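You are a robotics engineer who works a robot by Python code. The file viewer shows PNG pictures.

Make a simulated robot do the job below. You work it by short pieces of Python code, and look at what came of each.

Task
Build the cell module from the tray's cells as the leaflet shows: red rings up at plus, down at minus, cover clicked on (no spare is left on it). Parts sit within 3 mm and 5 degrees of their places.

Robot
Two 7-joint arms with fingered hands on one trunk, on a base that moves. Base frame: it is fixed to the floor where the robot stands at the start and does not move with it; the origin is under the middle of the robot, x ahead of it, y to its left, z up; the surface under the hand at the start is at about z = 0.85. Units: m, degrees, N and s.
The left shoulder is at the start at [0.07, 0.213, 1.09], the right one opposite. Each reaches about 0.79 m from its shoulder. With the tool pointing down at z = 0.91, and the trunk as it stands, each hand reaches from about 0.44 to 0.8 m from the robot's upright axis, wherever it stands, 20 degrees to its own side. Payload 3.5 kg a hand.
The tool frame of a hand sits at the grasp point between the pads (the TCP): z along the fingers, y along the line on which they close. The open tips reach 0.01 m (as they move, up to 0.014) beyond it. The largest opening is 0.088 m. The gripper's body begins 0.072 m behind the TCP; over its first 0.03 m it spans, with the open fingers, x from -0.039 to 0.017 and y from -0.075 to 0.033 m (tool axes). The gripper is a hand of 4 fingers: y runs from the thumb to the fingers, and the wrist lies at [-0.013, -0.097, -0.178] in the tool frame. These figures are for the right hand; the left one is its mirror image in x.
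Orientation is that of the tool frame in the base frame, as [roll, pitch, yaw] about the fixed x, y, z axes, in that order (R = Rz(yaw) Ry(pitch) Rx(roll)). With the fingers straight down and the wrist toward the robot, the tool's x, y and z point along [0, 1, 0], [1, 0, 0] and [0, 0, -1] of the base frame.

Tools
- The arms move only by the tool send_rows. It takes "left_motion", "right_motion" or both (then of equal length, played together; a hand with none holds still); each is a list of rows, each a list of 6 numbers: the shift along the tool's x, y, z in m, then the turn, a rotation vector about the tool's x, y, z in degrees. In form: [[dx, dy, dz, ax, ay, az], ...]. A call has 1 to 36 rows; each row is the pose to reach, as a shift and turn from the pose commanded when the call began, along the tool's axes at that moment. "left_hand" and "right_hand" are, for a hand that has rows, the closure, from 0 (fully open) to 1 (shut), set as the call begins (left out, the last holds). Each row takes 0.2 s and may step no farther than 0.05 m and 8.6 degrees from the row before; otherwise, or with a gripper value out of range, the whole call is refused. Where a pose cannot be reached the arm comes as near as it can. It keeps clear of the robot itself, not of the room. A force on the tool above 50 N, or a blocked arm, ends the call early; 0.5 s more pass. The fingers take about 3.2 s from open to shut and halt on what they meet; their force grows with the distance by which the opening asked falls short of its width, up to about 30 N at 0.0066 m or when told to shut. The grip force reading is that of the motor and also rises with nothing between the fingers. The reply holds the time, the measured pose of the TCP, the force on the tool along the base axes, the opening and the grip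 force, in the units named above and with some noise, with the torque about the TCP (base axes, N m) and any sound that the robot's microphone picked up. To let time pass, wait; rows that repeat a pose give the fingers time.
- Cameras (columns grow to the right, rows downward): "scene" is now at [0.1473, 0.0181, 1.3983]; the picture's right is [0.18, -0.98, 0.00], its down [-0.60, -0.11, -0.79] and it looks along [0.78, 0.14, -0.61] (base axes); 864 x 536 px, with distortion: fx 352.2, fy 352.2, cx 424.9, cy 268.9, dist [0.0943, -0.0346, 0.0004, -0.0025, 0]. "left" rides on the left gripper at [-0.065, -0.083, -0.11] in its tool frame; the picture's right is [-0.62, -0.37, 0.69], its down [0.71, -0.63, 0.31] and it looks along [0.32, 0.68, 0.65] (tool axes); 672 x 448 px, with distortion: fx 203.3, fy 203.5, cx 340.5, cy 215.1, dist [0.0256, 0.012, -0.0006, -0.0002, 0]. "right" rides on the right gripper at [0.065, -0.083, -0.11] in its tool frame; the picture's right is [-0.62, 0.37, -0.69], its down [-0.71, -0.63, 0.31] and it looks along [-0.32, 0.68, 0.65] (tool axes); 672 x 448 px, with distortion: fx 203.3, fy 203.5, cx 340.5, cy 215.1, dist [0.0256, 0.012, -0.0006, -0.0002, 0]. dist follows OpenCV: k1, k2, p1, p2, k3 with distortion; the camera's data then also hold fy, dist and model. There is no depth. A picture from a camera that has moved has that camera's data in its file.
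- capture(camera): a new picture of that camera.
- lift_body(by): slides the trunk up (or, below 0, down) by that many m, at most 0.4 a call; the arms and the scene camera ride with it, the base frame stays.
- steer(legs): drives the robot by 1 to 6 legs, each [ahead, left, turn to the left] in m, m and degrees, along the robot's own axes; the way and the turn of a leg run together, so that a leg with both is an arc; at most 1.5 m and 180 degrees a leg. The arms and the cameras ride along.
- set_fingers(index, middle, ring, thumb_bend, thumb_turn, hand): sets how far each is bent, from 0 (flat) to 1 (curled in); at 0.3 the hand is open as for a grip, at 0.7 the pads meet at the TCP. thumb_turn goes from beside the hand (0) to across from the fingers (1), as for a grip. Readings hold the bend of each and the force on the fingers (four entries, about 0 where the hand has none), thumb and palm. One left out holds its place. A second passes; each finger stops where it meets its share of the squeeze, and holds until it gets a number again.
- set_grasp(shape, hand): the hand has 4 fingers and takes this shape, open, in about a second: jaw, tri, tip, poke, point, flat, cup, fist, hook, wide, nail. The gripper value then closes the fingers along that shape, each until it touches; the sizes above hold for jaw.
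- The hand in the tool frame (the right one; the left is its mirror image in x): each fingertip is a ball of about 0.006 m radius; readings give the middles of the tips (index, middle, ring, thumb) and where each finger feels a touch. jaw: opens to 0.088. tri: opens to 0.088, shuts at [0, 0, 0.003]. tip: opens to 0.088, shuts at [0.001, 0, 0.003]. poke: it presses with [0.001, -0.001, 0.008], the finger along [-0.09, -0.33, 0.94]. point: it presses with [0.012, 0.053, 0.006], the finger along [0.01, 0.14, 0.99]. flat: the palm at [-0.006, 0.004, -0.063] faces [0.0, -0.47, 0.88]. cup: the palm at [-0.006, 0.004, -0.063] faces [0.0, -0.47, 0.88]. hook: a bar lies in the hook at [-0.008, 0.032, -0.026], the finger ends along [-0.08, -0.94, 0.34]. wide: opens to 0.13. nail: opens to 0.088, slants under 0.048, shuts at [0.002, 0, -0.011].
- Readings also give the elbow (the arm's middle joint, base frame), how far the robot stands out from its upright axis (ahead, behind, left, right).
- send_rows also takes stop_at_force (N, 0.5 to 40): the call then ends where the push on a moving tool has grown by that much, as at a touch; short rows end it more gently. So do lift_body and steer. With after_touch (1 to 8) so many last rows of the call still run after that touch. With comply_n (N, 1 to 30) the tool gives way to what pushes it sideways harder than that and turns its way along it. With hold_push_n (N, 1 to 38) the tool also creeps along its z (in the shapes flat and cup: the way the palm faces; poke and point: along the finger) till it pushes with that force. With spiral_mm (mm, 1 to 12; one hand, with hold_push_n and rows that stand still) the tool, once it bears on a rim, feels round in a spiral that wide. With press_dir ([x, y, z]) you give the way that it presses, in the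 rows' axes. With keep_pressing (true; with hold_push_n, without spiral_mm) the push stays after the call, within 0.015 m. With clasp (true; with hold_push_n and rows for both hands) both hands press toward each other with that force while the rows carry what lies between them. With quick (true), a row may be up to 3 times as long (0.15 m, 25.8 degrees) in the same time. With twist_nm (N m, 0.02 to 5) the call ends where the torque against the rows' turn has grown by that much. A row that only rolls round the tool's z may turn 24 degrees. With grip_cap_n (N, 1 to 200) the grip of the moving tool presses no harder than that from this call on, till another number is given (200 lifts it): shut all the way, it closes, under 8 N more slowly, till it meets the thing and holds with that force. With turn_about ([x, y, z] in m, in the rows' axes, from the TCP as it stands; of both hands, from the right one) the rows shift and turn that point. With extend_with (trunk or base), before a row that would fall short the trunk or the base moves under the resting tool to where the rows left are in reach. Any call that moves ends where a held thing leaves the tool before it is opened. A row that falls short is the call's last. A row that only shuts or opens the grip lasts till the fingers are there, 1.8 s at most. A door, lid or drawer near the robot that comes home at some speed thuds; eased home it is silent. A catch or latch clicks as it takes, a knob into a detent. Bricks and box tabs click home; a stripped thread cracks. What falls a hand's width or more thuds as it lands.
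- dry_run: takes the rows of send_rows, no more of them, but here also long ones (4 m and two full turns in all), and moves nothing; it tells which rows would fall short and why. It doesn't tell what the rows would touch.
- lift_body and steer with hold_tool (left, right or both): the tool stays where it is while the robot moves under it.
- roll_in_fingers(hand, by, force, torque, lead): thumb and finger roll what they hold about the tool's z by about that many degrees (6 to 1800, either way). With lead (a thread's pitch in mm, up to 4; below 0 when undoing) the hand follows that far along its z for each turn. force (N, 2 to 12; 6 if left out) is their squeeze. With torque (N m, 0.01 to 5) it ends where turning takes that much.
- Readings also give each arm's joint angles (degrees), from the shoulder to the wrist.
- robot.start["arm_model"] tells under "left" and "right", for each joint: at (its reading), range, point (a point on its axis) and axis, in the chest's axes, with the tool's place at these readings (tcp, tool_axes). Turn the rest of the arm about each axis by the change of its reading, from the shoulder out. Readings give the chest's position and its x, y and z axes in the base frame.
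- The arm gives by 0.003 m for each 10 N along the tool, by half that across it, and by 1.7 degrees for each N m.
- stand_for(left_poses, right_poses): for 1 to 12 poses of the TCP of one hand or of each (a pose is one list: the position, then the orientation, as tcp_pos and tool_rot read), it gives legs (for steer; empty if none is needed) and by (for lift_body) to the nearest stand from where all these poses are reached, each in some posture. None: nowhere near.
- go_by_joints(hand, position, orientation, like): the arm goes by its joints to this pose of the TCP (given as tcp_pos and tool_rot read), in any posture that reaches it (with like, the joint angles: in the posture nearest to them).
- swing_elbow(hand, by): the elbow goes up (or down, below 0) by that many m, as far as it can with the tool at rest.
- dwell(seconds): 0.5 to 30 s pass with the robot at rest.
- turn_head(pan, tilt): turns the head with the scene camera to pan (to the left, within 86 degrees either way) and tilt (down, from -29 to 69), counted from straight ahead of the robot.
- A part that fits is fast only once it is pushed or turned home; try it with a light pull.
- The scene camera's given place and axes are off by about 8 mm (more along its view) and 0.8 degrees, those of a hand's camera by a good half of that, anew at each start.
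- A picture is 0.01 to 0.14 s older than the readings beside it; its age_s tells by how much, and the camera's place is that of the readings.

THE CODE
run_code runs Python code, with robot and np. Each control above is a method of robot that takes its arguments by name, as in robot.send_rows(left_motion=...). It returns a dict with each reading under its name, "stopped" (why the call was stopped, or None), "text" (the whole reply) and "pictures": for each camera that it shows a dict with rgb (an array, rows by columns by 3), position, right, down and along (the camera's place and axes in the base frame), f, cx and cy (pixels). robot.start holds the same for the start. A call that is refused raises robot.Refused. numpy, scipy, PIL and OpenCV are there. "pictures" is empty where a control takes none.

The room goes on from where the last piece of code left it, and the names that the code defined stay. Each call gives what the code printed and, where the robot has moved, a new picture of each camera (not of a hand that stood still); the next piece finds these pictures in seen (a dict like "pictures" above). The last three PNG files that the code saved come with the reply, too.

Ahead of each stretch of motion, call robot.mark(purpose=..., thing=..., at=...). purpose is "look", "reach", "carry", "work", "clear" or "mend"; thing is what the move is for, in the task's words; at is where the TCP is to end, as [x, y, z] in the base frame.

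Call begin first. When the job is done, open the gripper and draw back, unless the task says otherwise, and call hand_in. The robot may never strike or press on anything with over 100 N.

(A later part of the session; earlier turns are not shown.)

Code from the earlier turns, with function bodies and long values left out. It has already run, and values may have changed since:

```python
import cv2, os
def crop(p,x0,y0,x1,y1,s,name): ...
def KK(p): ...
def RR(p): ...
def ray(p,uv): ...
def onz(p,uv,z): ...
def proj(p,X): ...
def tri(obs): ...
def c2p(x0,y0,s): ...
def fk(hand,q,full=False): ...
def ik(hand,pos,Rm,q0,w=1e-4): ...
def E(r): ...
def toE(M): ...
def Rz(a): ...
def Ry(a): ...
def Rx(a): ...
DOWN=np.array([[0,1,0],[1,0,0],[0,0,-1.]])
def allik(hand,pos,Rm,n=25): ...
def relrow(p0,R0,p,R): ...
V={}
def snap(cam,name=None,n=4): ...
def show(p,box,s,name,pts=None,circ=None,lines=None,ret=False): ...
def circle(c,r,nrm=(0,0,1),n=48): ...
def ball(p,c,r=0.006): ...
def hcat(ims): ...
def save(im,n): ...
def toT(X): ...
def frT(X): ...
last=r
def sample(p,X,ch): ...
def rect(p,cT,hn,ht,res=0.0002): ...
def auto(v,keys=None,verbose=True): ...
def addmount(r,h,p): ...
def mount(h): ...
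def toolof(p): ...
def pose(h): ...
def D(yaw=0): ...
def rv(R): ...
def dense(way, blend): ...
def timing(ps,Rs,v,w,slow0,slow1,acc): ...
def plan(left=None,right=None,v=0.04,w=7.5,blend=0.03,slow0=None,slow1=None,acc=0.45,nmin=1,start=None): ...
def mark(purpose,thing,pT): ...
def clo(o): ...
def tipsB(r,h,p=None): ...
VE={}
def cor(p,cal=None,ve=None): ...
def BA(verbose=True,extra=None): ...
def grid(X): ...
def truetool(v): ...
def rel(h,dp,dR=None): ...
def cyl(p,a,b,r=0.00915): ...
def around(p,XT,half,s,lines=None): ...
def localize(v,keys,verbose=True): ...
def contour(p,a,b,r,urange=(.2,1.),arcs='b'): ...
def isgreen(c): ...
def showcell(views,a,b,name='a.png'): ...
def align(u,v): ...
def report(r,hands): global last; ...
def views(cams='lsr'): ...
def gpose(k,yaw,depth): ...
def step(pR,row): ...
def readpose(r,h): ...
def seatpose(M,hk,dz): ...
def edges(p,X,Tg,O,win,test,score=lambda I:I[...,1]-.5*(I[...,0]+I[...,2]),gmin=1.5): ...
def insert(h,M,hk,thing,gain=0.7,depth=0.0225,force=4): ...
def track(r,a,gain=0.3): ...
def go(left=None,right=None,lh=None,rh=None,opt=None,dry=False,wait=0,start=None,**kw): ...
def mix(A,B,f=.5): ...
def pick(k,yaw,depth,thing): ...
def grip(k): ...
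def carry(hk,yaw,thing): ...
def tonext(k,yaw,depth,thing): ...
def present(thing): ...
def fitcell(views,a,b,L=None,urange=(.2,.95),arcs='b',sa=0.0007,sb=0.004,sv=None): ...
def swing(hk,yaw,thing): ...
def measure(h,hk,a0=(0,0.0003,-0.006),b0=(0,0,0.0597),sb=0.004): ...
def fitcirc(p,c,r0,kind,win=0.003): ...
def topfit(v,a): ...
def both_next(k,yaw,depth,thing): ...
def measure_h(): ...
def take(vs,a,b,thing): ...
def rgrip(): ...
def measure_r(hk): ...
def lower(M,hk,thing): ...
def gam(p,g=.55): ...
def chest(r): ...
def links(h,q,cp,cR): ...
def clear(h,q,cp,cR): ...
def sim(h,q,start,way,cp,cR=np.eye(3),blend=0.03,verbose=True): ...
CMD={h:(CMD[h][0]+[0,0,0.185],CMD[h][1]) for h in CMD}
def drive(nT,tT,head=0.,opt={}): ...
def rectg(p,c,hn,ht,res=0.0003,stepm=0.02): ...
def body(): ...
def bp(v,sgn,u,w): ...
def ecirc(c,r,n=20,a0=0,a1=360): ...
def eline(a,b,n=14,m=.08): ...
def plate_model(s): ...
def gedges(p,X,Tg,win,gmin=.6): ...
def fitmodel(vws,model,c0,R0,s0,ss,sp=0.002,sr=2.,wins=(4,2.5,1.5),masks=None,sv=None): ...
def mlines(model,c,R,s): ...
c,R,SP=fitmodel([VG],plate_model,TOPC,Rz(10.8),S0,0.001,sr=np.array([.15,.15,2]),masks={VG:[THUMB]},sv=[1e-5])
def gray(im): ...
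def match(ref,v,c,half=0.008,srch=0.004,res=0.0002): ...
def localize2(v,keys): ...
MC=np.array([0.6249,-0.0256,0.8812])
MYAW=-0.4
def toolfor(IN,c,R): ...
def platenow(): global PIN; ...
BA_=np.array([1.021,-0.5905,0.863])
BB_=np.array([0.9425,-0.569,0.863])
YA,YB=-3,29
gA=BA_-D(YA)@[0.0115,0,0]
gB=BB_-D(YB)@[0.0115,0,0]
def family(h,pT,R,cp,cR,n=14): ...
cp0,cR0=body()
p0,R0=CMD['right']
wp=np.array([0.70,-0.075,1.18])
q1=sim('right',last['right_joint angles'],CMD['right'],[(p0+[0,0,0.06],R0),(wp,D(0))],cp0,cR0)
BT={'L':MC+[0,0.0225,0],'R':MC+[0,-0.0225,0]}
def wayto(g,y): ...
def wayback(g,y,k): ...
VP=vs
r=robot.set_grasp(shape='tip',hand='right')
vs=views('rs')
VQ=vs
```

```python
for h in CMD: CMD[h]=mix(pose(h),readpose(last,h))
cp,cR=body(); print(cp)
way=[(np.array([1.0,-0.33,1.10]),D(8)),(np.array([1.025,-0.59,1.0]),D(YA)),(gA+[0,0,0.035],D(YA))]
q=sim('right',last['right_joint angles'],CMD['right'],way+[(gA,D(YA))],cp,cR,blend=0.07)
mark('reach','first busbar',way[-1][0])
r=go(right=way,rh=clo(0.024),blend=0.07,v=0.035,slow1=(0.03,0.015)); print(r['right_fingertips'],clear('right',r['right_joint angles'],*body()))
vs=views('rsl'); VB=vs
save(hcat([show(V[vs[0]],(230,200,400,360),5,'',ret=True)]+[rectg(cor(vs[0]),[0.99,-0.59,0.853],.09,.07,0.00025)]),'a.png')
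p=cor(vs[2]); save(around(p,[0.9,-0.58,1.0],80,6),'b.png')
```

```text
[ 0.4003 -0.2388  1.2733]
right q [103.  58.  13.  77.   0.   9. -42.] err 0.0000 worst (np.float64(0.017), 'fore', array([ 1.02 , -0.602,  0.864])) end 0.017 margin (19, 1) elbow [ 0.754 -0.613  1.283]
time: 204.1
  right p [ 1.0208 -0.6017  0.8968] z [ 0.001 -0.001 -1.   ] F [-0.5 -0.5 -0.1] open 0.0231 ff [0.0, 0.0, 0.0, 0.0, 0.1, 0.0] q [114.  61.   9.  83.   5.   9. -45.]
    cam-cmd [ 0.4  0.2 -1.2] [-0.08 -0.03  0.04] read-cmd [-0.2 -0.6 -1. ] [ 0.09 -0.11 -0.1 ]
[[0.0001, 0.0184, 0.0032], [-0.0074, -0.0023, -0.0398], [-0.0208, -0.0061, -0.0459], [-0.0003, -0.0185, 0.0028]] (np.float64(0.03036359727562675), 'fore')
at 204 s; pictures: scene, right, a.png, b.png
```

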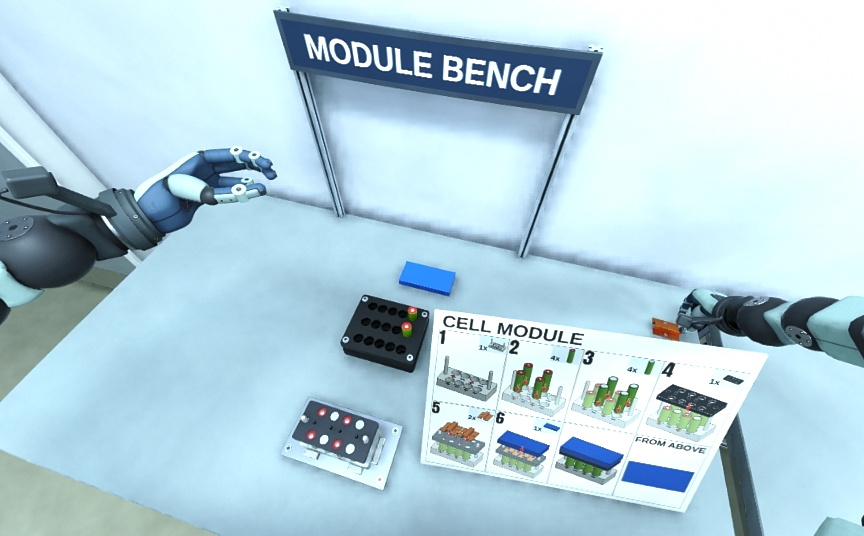

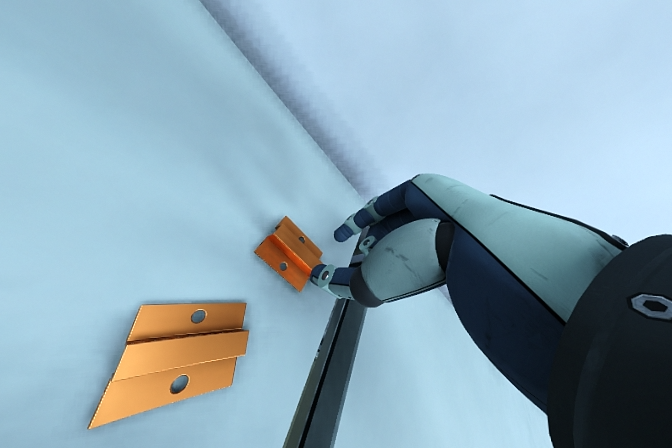

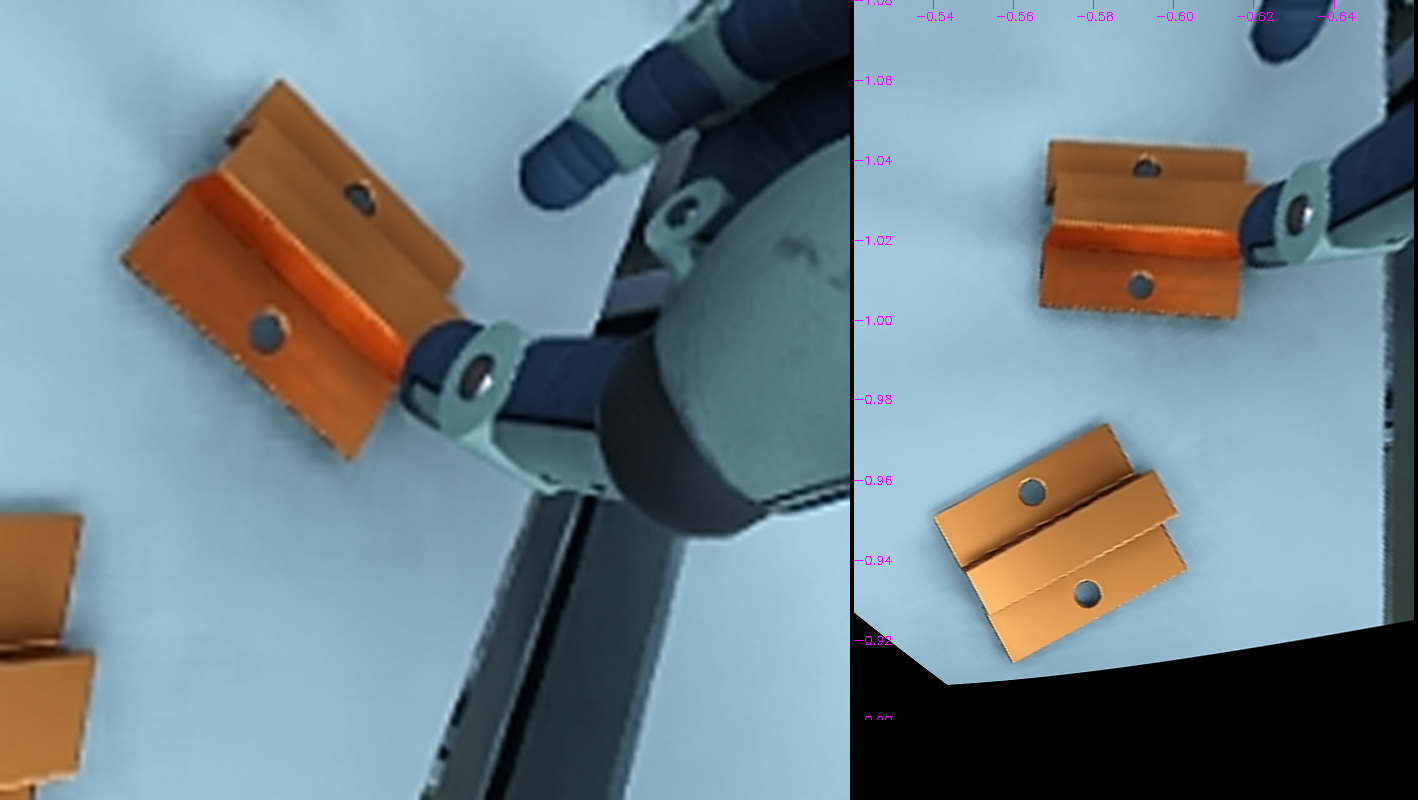

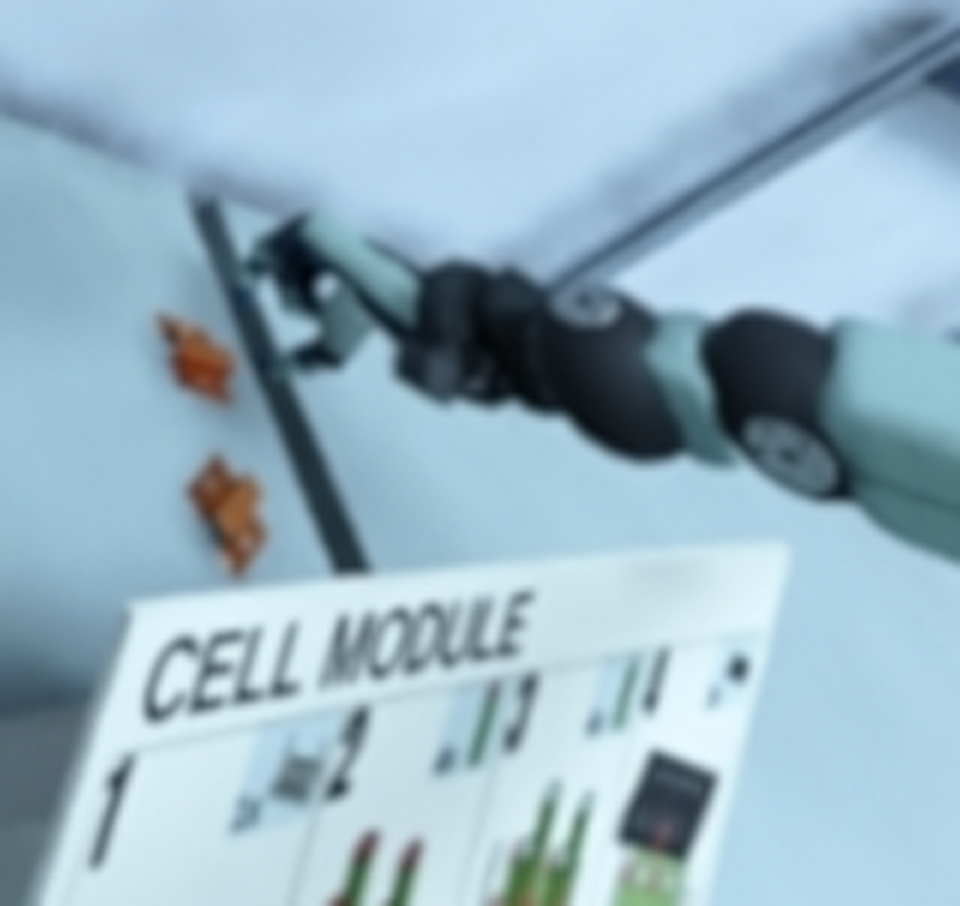

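```python
def bus_model(s):
    hw,hl,rw,rh,hx,hr=s
    return [ecirc([-hx,0,0],hr),ecirc([hx,0,0],hr,10,-80,80),eline([hw,-hl,0],[hw,hl,0]),eline([-hw,-hl,-.0005],[-hw,hl,-.0005]),eline([-hw,hl,0],[-rw,hl,0],6),eline([hw,hl,0],[rw+.003,hl,0],6),
            eline([-hw,-hl,0],[-rw,-hl,0],6),eline([hw,-hl,0],[rw+.006,-hl,0],5),eline([-rw,-hl,rh],[-rw,hl,rh]),eline([rw,-hl,rh],[rw,hl,rh]),eline([-rw,-hl,rh],[rw,-hl,rh],6),eline([-rw,hl,rh],[rw,hl,rh],6)]
SB0=[.0207,.0247,.0058,.0105,.0145,.0033]
ss=np.array([.001,.001,.001,.002,.0001,.0005])
for v in [VB[0],VQ[0],VQ[1]]: VE.pop(v,None)
cB,RB,SB=fitmodel([VB[0],VQ[0],'r35'],bus_model,np.array([0.9443,-0.5715,0.853]),Rz(28.5),SB0,ss,sr=np.array([.1,.1,2]),wins=(3,2,1.5),sv=[1e-5,.001,.001])
for v in [VB[0],VQ[0],VQ[1]]: VE.pop(v,None)
TH2=[(308,272),(318,262),(350,262),(350,302),(310,290)]
cA,RA,SB_=fitmodel([VB[0],VQ[0],VQ[1]],bus_model,np.array([1.023,-0.5925,0.853]),Rz(-3.3),SB,ss*.3,sr=np.array([.1,.1,2]),wins=(3,2,1.5),sv=[1e-5,.001,.001],masks={VB[0]:[TH2]})
p=cor(VB[0]); save(hcat([show(p,(240,205,340,305),8,'',ret=True,lines=mlines(bus_model,cA,RA,SB_)),show(p,(80,290,260,440),5,'',ret=True,lines=mlines(bus_model,cB,RB,SB))]),'a.png')
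print(truetool(VB[0])[0])
```

```text
n [121, 121, 120] c [ 0.9443 -0.5715  0.853 ] rot [-0.07 -0.   28.6 ] shape [20.98 24.75  5.93 10.63 14.47  3.3 ] views [[-0.0, -0.0, 0.0], [-0.1, 1.1, -1.5], [1.2, 0.5, -0.2]]
n [112, 120, 121] c [ 1.0229 -0.5922  0.8529] rot [-0.01 -0.   -3.38] shape [20.97 24.96  6.21 10.61 14.48  3.11] views [[0.0, -0.0, 0.0], [-0.3, 0.9, -1.6], [0.1, 0.7, -0.4]]
[ 1.0208 -0.6017  0.8968]
at 204 s; pictures: a.png
```

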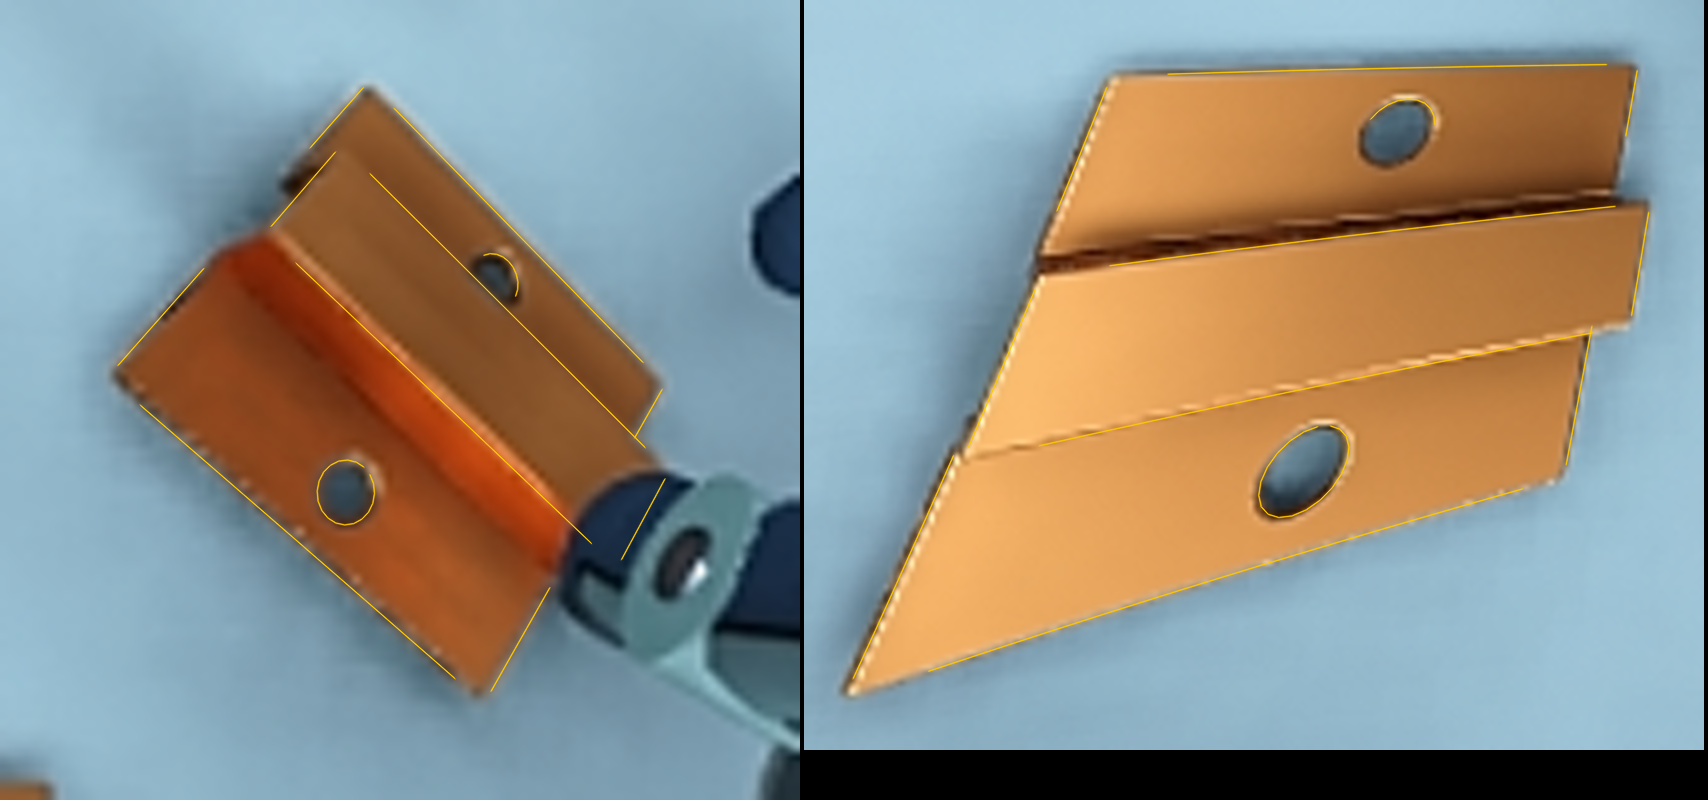

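```python
YA=-3.4; YB=28.6
g=cA+[0,0,0.0092]-D(YA)@[0.0105,0,0]
mark('reach','first busbar',g)
r=go(right=[(g+[0,0,0.015],D(YA)),(g,D(YA))],start={'right':mix(CMD['right'],truetool(VB[0]),.8)},rh=clo(0.02),v=0.005,blend=0.005,acc=0.8,opt=dict(stop_at_force=2.5)); print(g,r['right_fingertips'])
v,=views('r'); THB=[(308,272),(316,260),(350,258),(350,302),(310,290)]
c,R,_=fitmodel([v],bus_model,cA,RA,SB,1e-5,sr=np.array([.1,.1,2]),wins=(3,2,1.5),sv=[1e-5],masks={v:[THB]}); pp,Rr_=truetool(v); print('in tool',Rr_.T@(c-pp))
p=cor(v); show(p,(260,190,380,310),8,'a.png',lines=mlines(bus_model,c,R,SB)+[ball(p,t) for t in tipsB(last,'right')])
```

```text
time: 206.6 | stopped in row 9 (right hand): the force on the tool changed by as much as was asked; the commanded pose now lies on the row's line, as far along as the tool got
  right p [ 1.0214 -0.6035  0.8635] z [-0.002 -0.001 -1.   ] F [0.2 0.1 0.4] open 0.0202 ff [0.1, 0.0, 0.0, 0.0, 0.2, 0.0] q [104.  58.  13.  78.   0.   9. -42.]
    cam-cmd [-0.6 -0.6  0. ] [-0.1   0.09  0.12] read-cmd [-0.1  0.  -0. ] [-0.06 -0.01 -0.06]
[ 1.0223 -0.6027  0.8621] [[-0.0003, 0.0165, 0.0033], [-0.0074, -0.0023, -0.0398], [-0.0213, -0.0061, -0.047], [0.0002, -0.017, 0.0027]]
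n [101] c [ 1.0225 -0.5936  0.8535] rot [-0.06  0.06 -3.08] shape [20.98 24.75  5.93 10.63 14.47  3.3 ] views [[0.0, 0.0, -0.0]]
in tool [0.01   0.0005 0.0099]
at 207 s; pictures: scene, right, a.png
```

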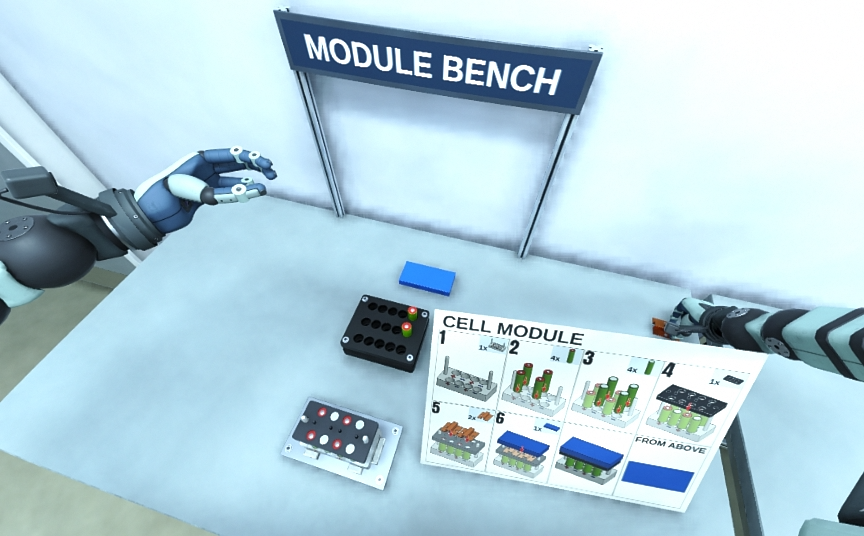

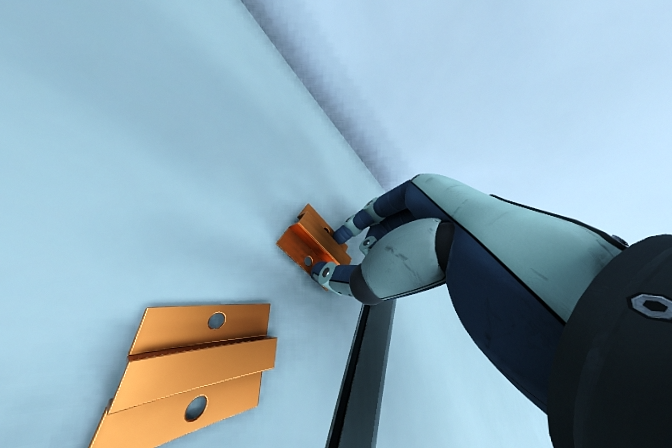

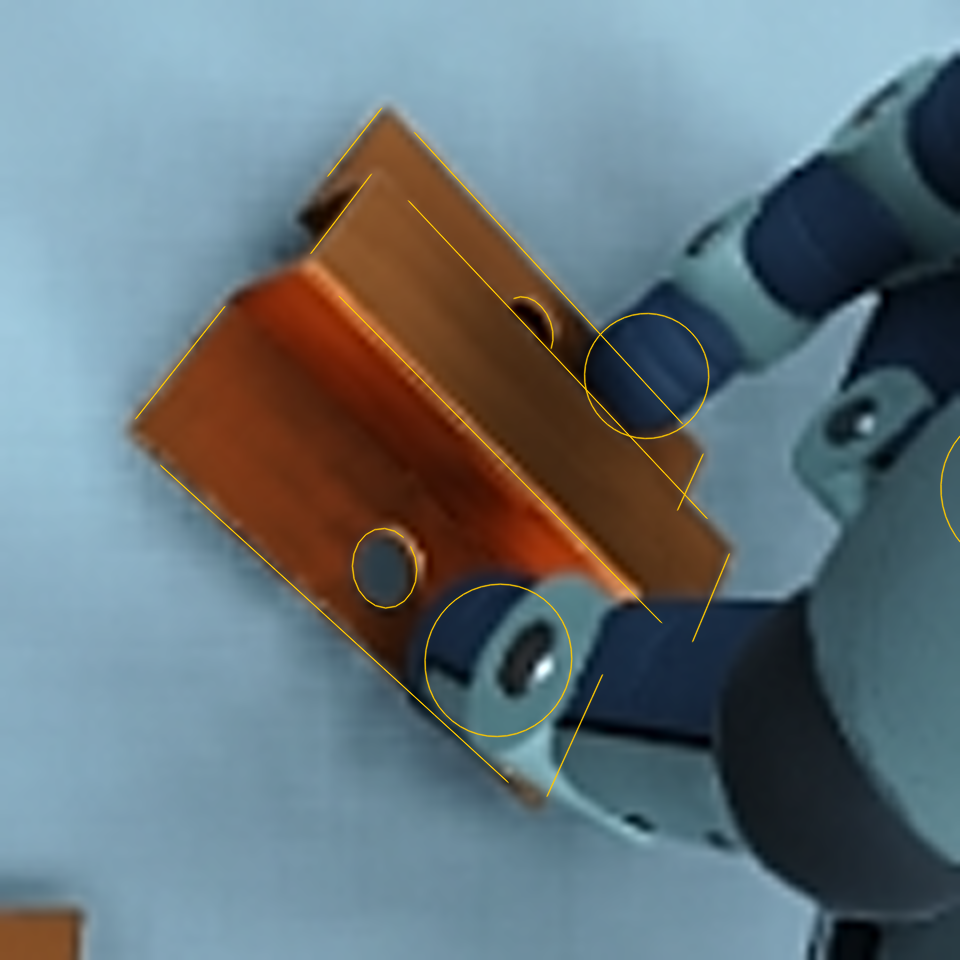

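```python
r=robot.send_rows(right_motion=[[0]*6],right_hand=1,grip_cap_n=12); report(r,['right']); print(r['right_fingertips'])
ff=r['right_finger forces']; assert ff[0]>4 and ff[4]>4 and r['right_opening']>0.004
THB=[(313,268),(320,255),(352,256),(352,302),(313,290)]; IDX=[(328,232),(340,222),(356,226),(346,246),(334,248)]
def busin(v,IN,sp=.0007,sr=2.):
    pp,Rr_=truetool(v)
    c,R,_=fitmodel([v],bus_model,pp+Rr_@IN[0],Rr_@IN[1],SB,1e-5,sp=sp,sr=sr,wins=(3,2,1.5),sv=[1e-5],masks={v:[THB,IDX]})
    IN=(Rr_.T@(c-pp),Rr_.T@R); print('in tool',IN[0],np.round(rv(DOWN@IN[1]),1))
    return IN,show(gam(cor(v),.8),(260,190,380,310),7,'',ret=True,lines=mlines(bus_model,c,R,SB))
BIN=(Rr_.T@(c-pp),Rr_.T@R)
v,=views('r'); BIN,im1=busin(v,BIN)
p0,R0=CMD['right']; mark('carry','first busbar to its pegs',p0+[0,0,0.035])
r=go(right=[(p0+[0,0,0.035],R0)],v=0.012,slow0=(0.008,0.006))
v,=views('r'); BIN,im2=busin(v,BIN); save(hcat([im1,im2]),'a.png')
```

```text
time: 208.1
  right p [ 1.0213 -0.6036  0.8634] z [-0.001 -0.001 -1.   ] F [ 0.1 -0.   0.2] open 0.0088 ff [11.3, 0.0, 0.1, 0.0, 12.0, 0.1] q [104.  58.  13.  78.   0.   9. -42.]
    touch [[0.0007, 0.007, 0.0034], None, None, [0.0002, -0.0044, 0.0027]]
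[[0.0013, 0.0105, 0.0031], [-0.0072, -0.0032, -0.0451], [-0.0203, -0.0056, -0.05], [0.0002, -0.0096, 0.0022]]
n [88] c [ 1.0224 -0.5941  0.8537] rot [-0.9   1.48 -2.07] shape [20.98 24.75  5.93 10.63 14.47  3.3 ] views [[0.0, 0.0, -0.0]]
in tool [0.0095 0.0005 0.0097] [-0.9  1.4  1.3]
time: 209.7
  right p [ 1.0217 -0.6033  0.8992] z [ 0.001  0.001 -1.   ] F [-0.1 -0.9 -0.4] open 0.0082 ff [11.4, 0.0, 0.0, 0.0, 11.6, 0.1] q [114.  60.   9.  83.   5.   9. -44.]
    touch [[0.0014, 0.0071, 0.0033], None, None, [-0.0001, -0.0045, 0.0031]]
    cam-cmd [-0.2 -0.3  0.7] [ 0.03 -0.1   0.05] read-cmd [ 0.6 -0.4 -0.6] [-0.04 -0.02 -0.07]
n [89] c [ 1.0227 -0.5939  0.8892] rot [-1.89  2.12 -2.13] shape [20.98 24.75  5.93 10.63 14.47  3.3 ] views [[0.0, 0.0, 0.0]]
in tool [0.0094 0.0004 0.0099] [-2.   2.1  1.2]
at 210 s; pictures: scene, right, a.png
```

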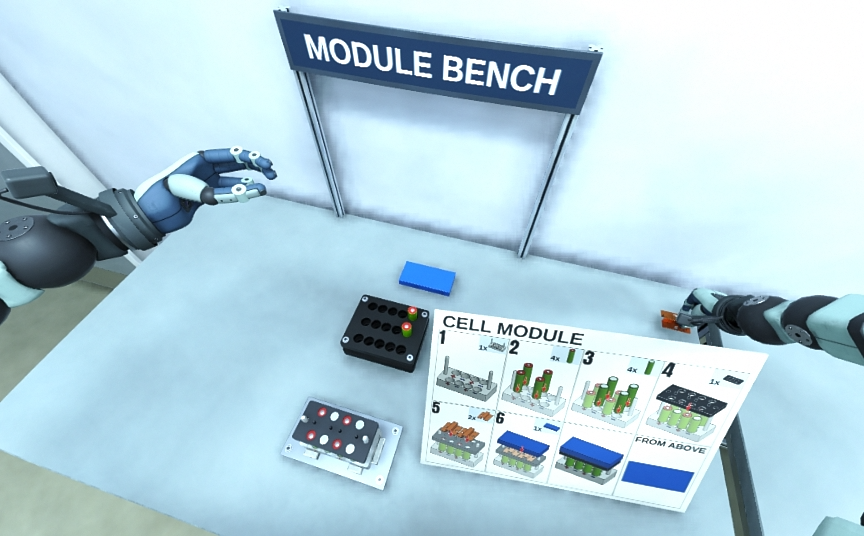

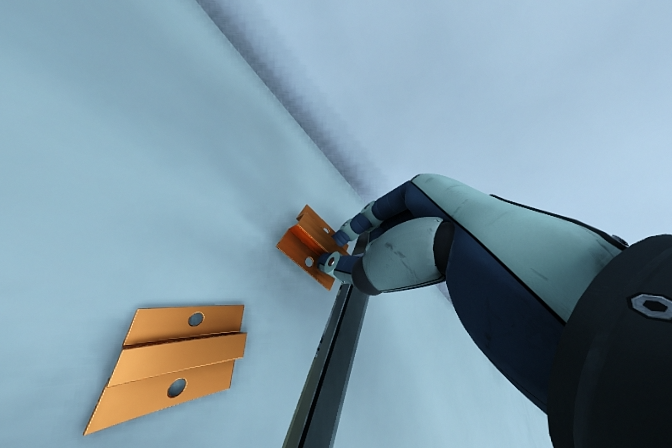

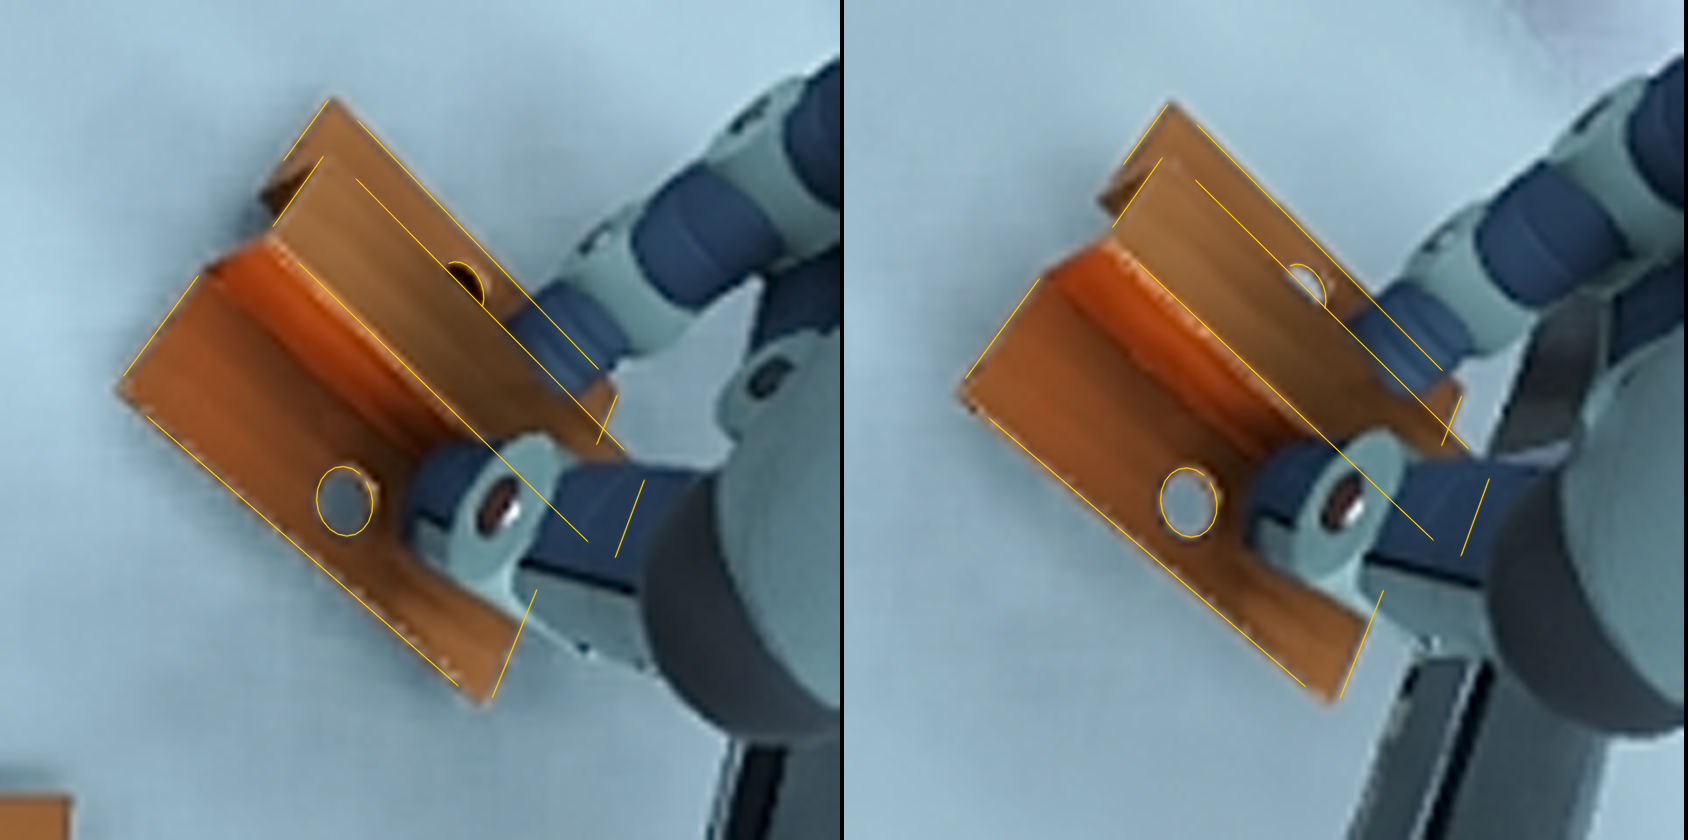

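```python
PZ=0.9295
def busgoal(k,dz,c=None,yaw=None):
    c=np.array([MC[0],MC[1],PZ]) if c is None else c; yaw=MYAW if yaw is None else yaw
    return toolfor(BIN,c+Rz(yaw)@[0,0.0225*(1 if k=='L' else -1),0.001+dz],Rz(90+yaw))
e=busgoal('L',0.024)
way=[(np.array([1.025,-0.585,0.985]),D(0)),(np.array([0.985,-0.2,1.08]),D(42)),(np.array([0.8,-0.025,1.08]),D(70)),(e[0]+[0,0,0.05],e[1]),e]
q=sim('right',last['right_joint angles'],CMD['right'],way+[busgoal('L',0)],*body(),blend=[.06,.08,.08,.03,.005])
go(right=way+[busgoal('L',0)],blend=[.06,.08,.08,.03,.005],dry=True)
```

```text
right q [111. -18.  45. 112.   8.  25. -45.] err 0.0000 worst (np.float64(0.031), 'fore', array([ 1.022, -0.603,  0.898])) end 0.076 margin (5, 2) elbow [ 0.747 -0.246  1.356]
27 rows: every row is in reach
right fingertips at the last pose, as now bent (base frame): [[0.615, 0.152, 0.938], [0.628, 0.14, 0.989], [0.642, 0.14, 0.995], [0.62, 0.133, 0.938]]
at 210 s; pictures: scene
```

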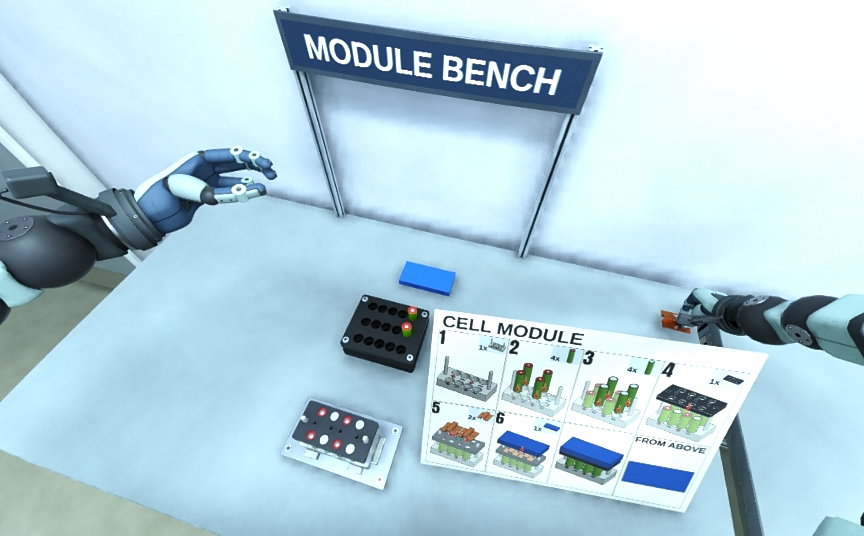

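```python
mark('carry','first busbar to its pegs',e[0])
r=go(right=way,blend=[.06,.08,.08,.03],slow1=(0.025,0.012))
vs=views('rs'); BIN,im=busin(vs[0],BIN)
save(hcat([im,rectg(gam(cor(vs[0]),.7),[MC[0],MC[1],PZ],.05,.075,0.0002)]),'a.png')
```

```text
time: 216.2
  right p [ 0.6353 -0.0023  0.9651] z [-0.035  0.036 -0.999] F [-0.   0.4 -0.3] open 0.0073 ff [11.9, 0.1, 0.1, 0.0, 11.9, 0.1] q [112. -12.  52. 115.  15.  25. -45.]
    touch [[0.0009, 0.0072, 0.0032], None, None, [0.0011, -0.0057, 0.0028]]
    cam-cmd [0.5 1.8 1.1] [-0.11  0.02 -0.17] read-cmd [-1.3  2.   0.5] [-0.02  0.04 -0.19]
n [86] c [ 0.6253 -0.0005  0.9552] rot [ 0.6  -1.35 86.69] shape [20.98 24.75  5.93 10.63 14.47  3.3 ] views [[0.0, -0.0, 0.0]]
in tool [0.0097 0.0012 0.0103] [-2.6  0.7 -1.5]
at 216 s; pictures: scene, right, a.png
```

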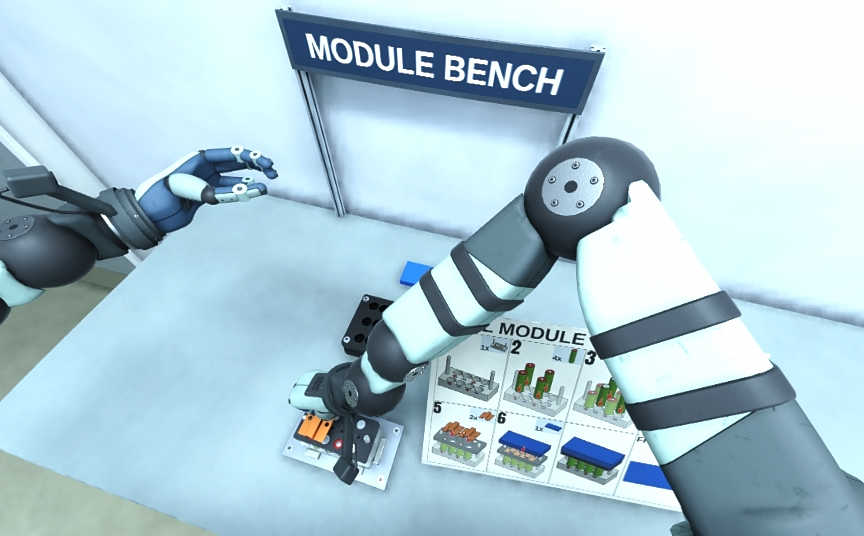

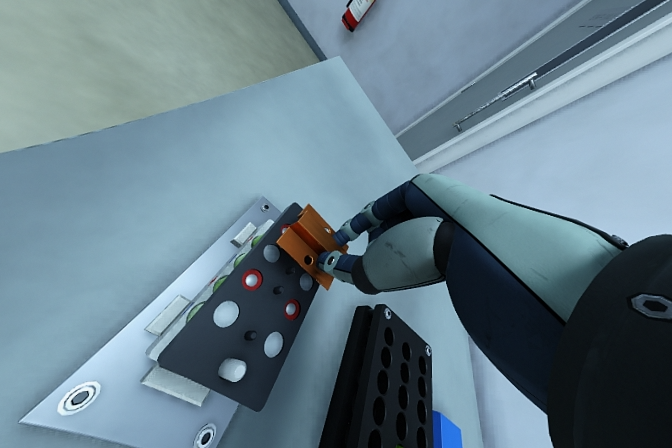

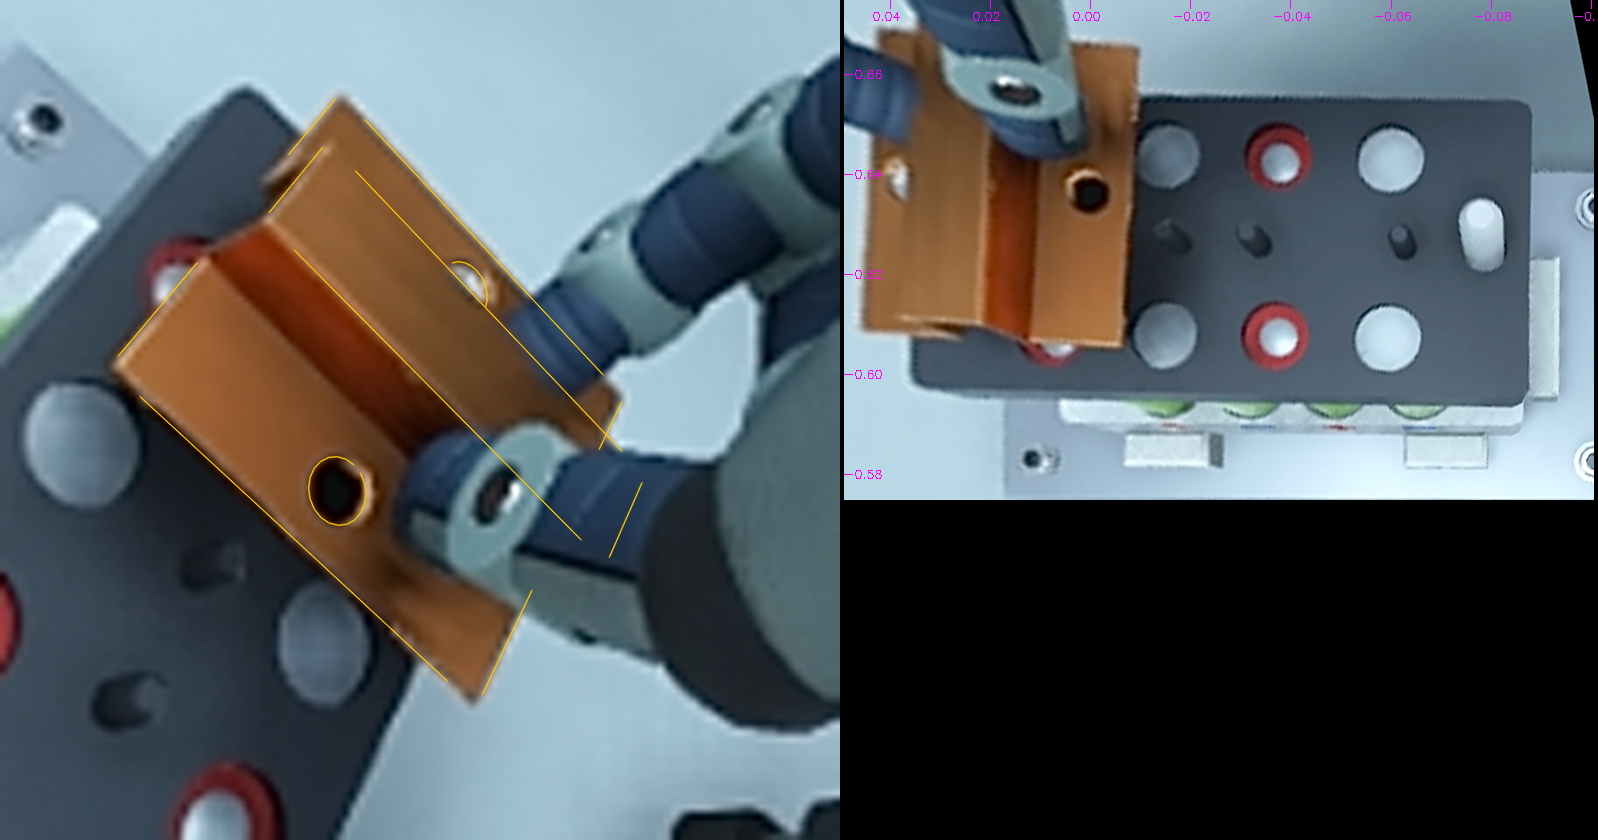

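```python
def plate_top(s):
    hw,hl,th,rb,rp,dp=s
    return [ecirc([x,y,0],rb) for x in(-.018,.018) for y in(-.03375,-.01125,.01125,.03375)]+[eline([hw,-hl,0],[hw,hl,0],30),eline([-hw,-hl,0],[hw,-hl,0],14),eline([-hw,-hl,-th],[-hw,hl,-th],30,.04)]
def hull(p,c,R):
    X=np.array([[x,y,z] for x in(-.023,.023) for y in(-.027,.027) for z in(0,)]+[[x,y,.012] for x in(-.007,.007) for y in(-.027,.027)])
    return cv2.convexHull(proj(p,frT(c+X@R.T)).astype(np.float32))[:,0].tolist()
PEGS=[.037,.008,-.008,-.037]
def busmeasure(k,extra=[]):
    global BIN
    vs=views('rs'); v=vs[0]; BIN,_=busin(v,BIN,sp=.0005); pp,Rr_=truetool(v); c,R=pp+Rr_@BIN[0],Rr_@BIN[1]; p=cor(v)
    pc,pR,_=fitmodel([v],plate_top,np.array([MC[0],MC[1],PZ]),Rz(MYAW),SP,np.array([2e-4,2e-4,2e-4,2e-4,1e-5,1e-5]),sp=np.array([.0015,.0015,.0007]),sr=np.array([.2,.2,.7]),wins=(3,2,1.5),masks={v:[hull(p,c,R),THB,IDX]+[hull(p,*x) for x in extra]},sv=[1e-5])
    yaw=rv(pR)[2]; pegs=[pc+pR@[0,y,0] for y in PEGS]; mine=pegs[:2] if k=='L' else pegs[2:]
    print('hole-peg far',np.round((c+R@[.0145,0,0]-mine[0])*1e3,1),'near',np.round((c+R@[-.0145,0,0]-mine[1])*1e3,1),'tilt',np.round(np.degrees(R[:2,2]),1))
    L_=lambda p:mlines(bus_model,c,R,SB)+mlines(plate_top,pc,pR,SP)+sum([cyl(p,g,g+[0,0,.006],.0022) for g in pegs],[])
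    q=cor(vs[1]); save(hcat([show(gam(p,.7),(200,185,370,365),5,'',ret=True,lines=L_(p)),around(q,c,35,11,mlines(bus_model,c,R,SB))]),'a.png')
    return (pp,Rr_),pc,yaw
st_,pc,yw=busmeasure('L')
```

```text
n [86] c [ 0.6254 -0.0004  0.9551] rot [ 0.55 -1.54 86.59] shape [20.98 24.75  5.93 10.63 14.47  3.3 ] views [[-0.0, -0.0, 0.0]]
in tool [0.0096 0.0013 0.0104] [-2.7  0.6 -1.5]
n [181] c [ 0.6261 -0.0258  0.9286] rot [-0.05 -0.29 -0.83] shape [29.9  61.99 11.63  6.43  4.48 52.93] views [[-0.0, 0.0, 0.0]]
hole-peg far [-0.4  2.9 26.8] near [-1.7  3.  26.1] tilt [-0.7 -1.3]
at 216 s; pictures: a.png
```

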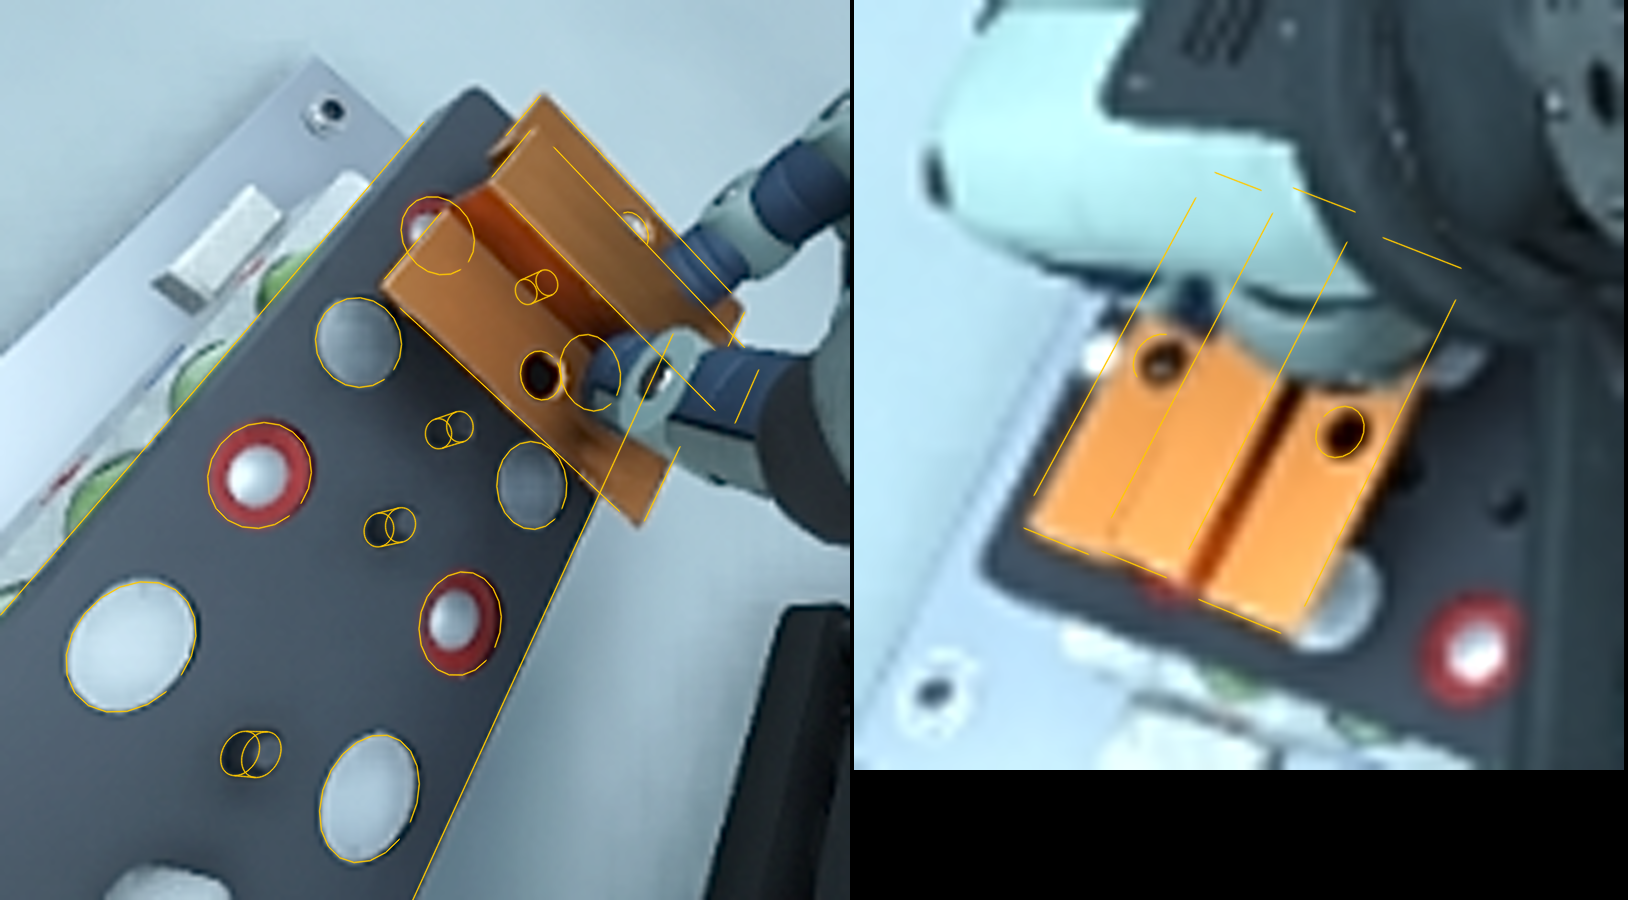

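```python
e=busgoal('L',0.009,pc,yw)
off=pc-np.array([MC[0],MC[1],PZ]); s_=mix((CMD['right'][0]+off,CMD['right'][1]),st_,.7)
mark('carry','first busbar onto its pegs',e[0])
r=go(right=[e],start={'right':s_},v=0.006,w=1.2,acc=.7)
st_,pc,yw=busmeasure('L')
```

```text
time: 217.7
  right p [ 0.6363 -0.0061  0.9487] z [-0.044  0.02  -0.999] F [-0.6 -0.1  0.2] open 0.009 ff [11.0, 0.0, 0.1, 0.1, 11.7, 0.0] q [109. -13.  50. 113.  12.  23. -50.]
    touch [[0.0007, 0.0063, 0.003], None, None, [0.0001, -0.0055, 0.0024]]
    cam-cmd [ 0.6 -0.8  0.4] [ 0.44 -0.17  0.04] read-cmd [-0.5  0.4  0.4] [ 0.47 -0.19 -0.04]
n [89] c [ 0.627  -0.0056  0.9385] rot [-0.87 -0.64 95.57] shape [20.98 24.75  5.93 10.63 14.47  3.3 ] views [[-0.0, 0.0, 0.0]]
in tool [0.0088 0.0004 0.0106] [-3.4  1.4  4.7]
n [145] c [ 0.6258 -0.0265  0.9287] rot [-0.09 -0.33 -0.96] shape [29.91 61.91 11.68  6.42  4.48 52.93] views [[-0.0, 0.0, 0.0]]
hole-peg far [-0.8 -1.7  9.8] near [ 2.5 -1.5  9.9] tilt [-1.   0.1]
at 218 s; pictures: scene, right, a.png
```

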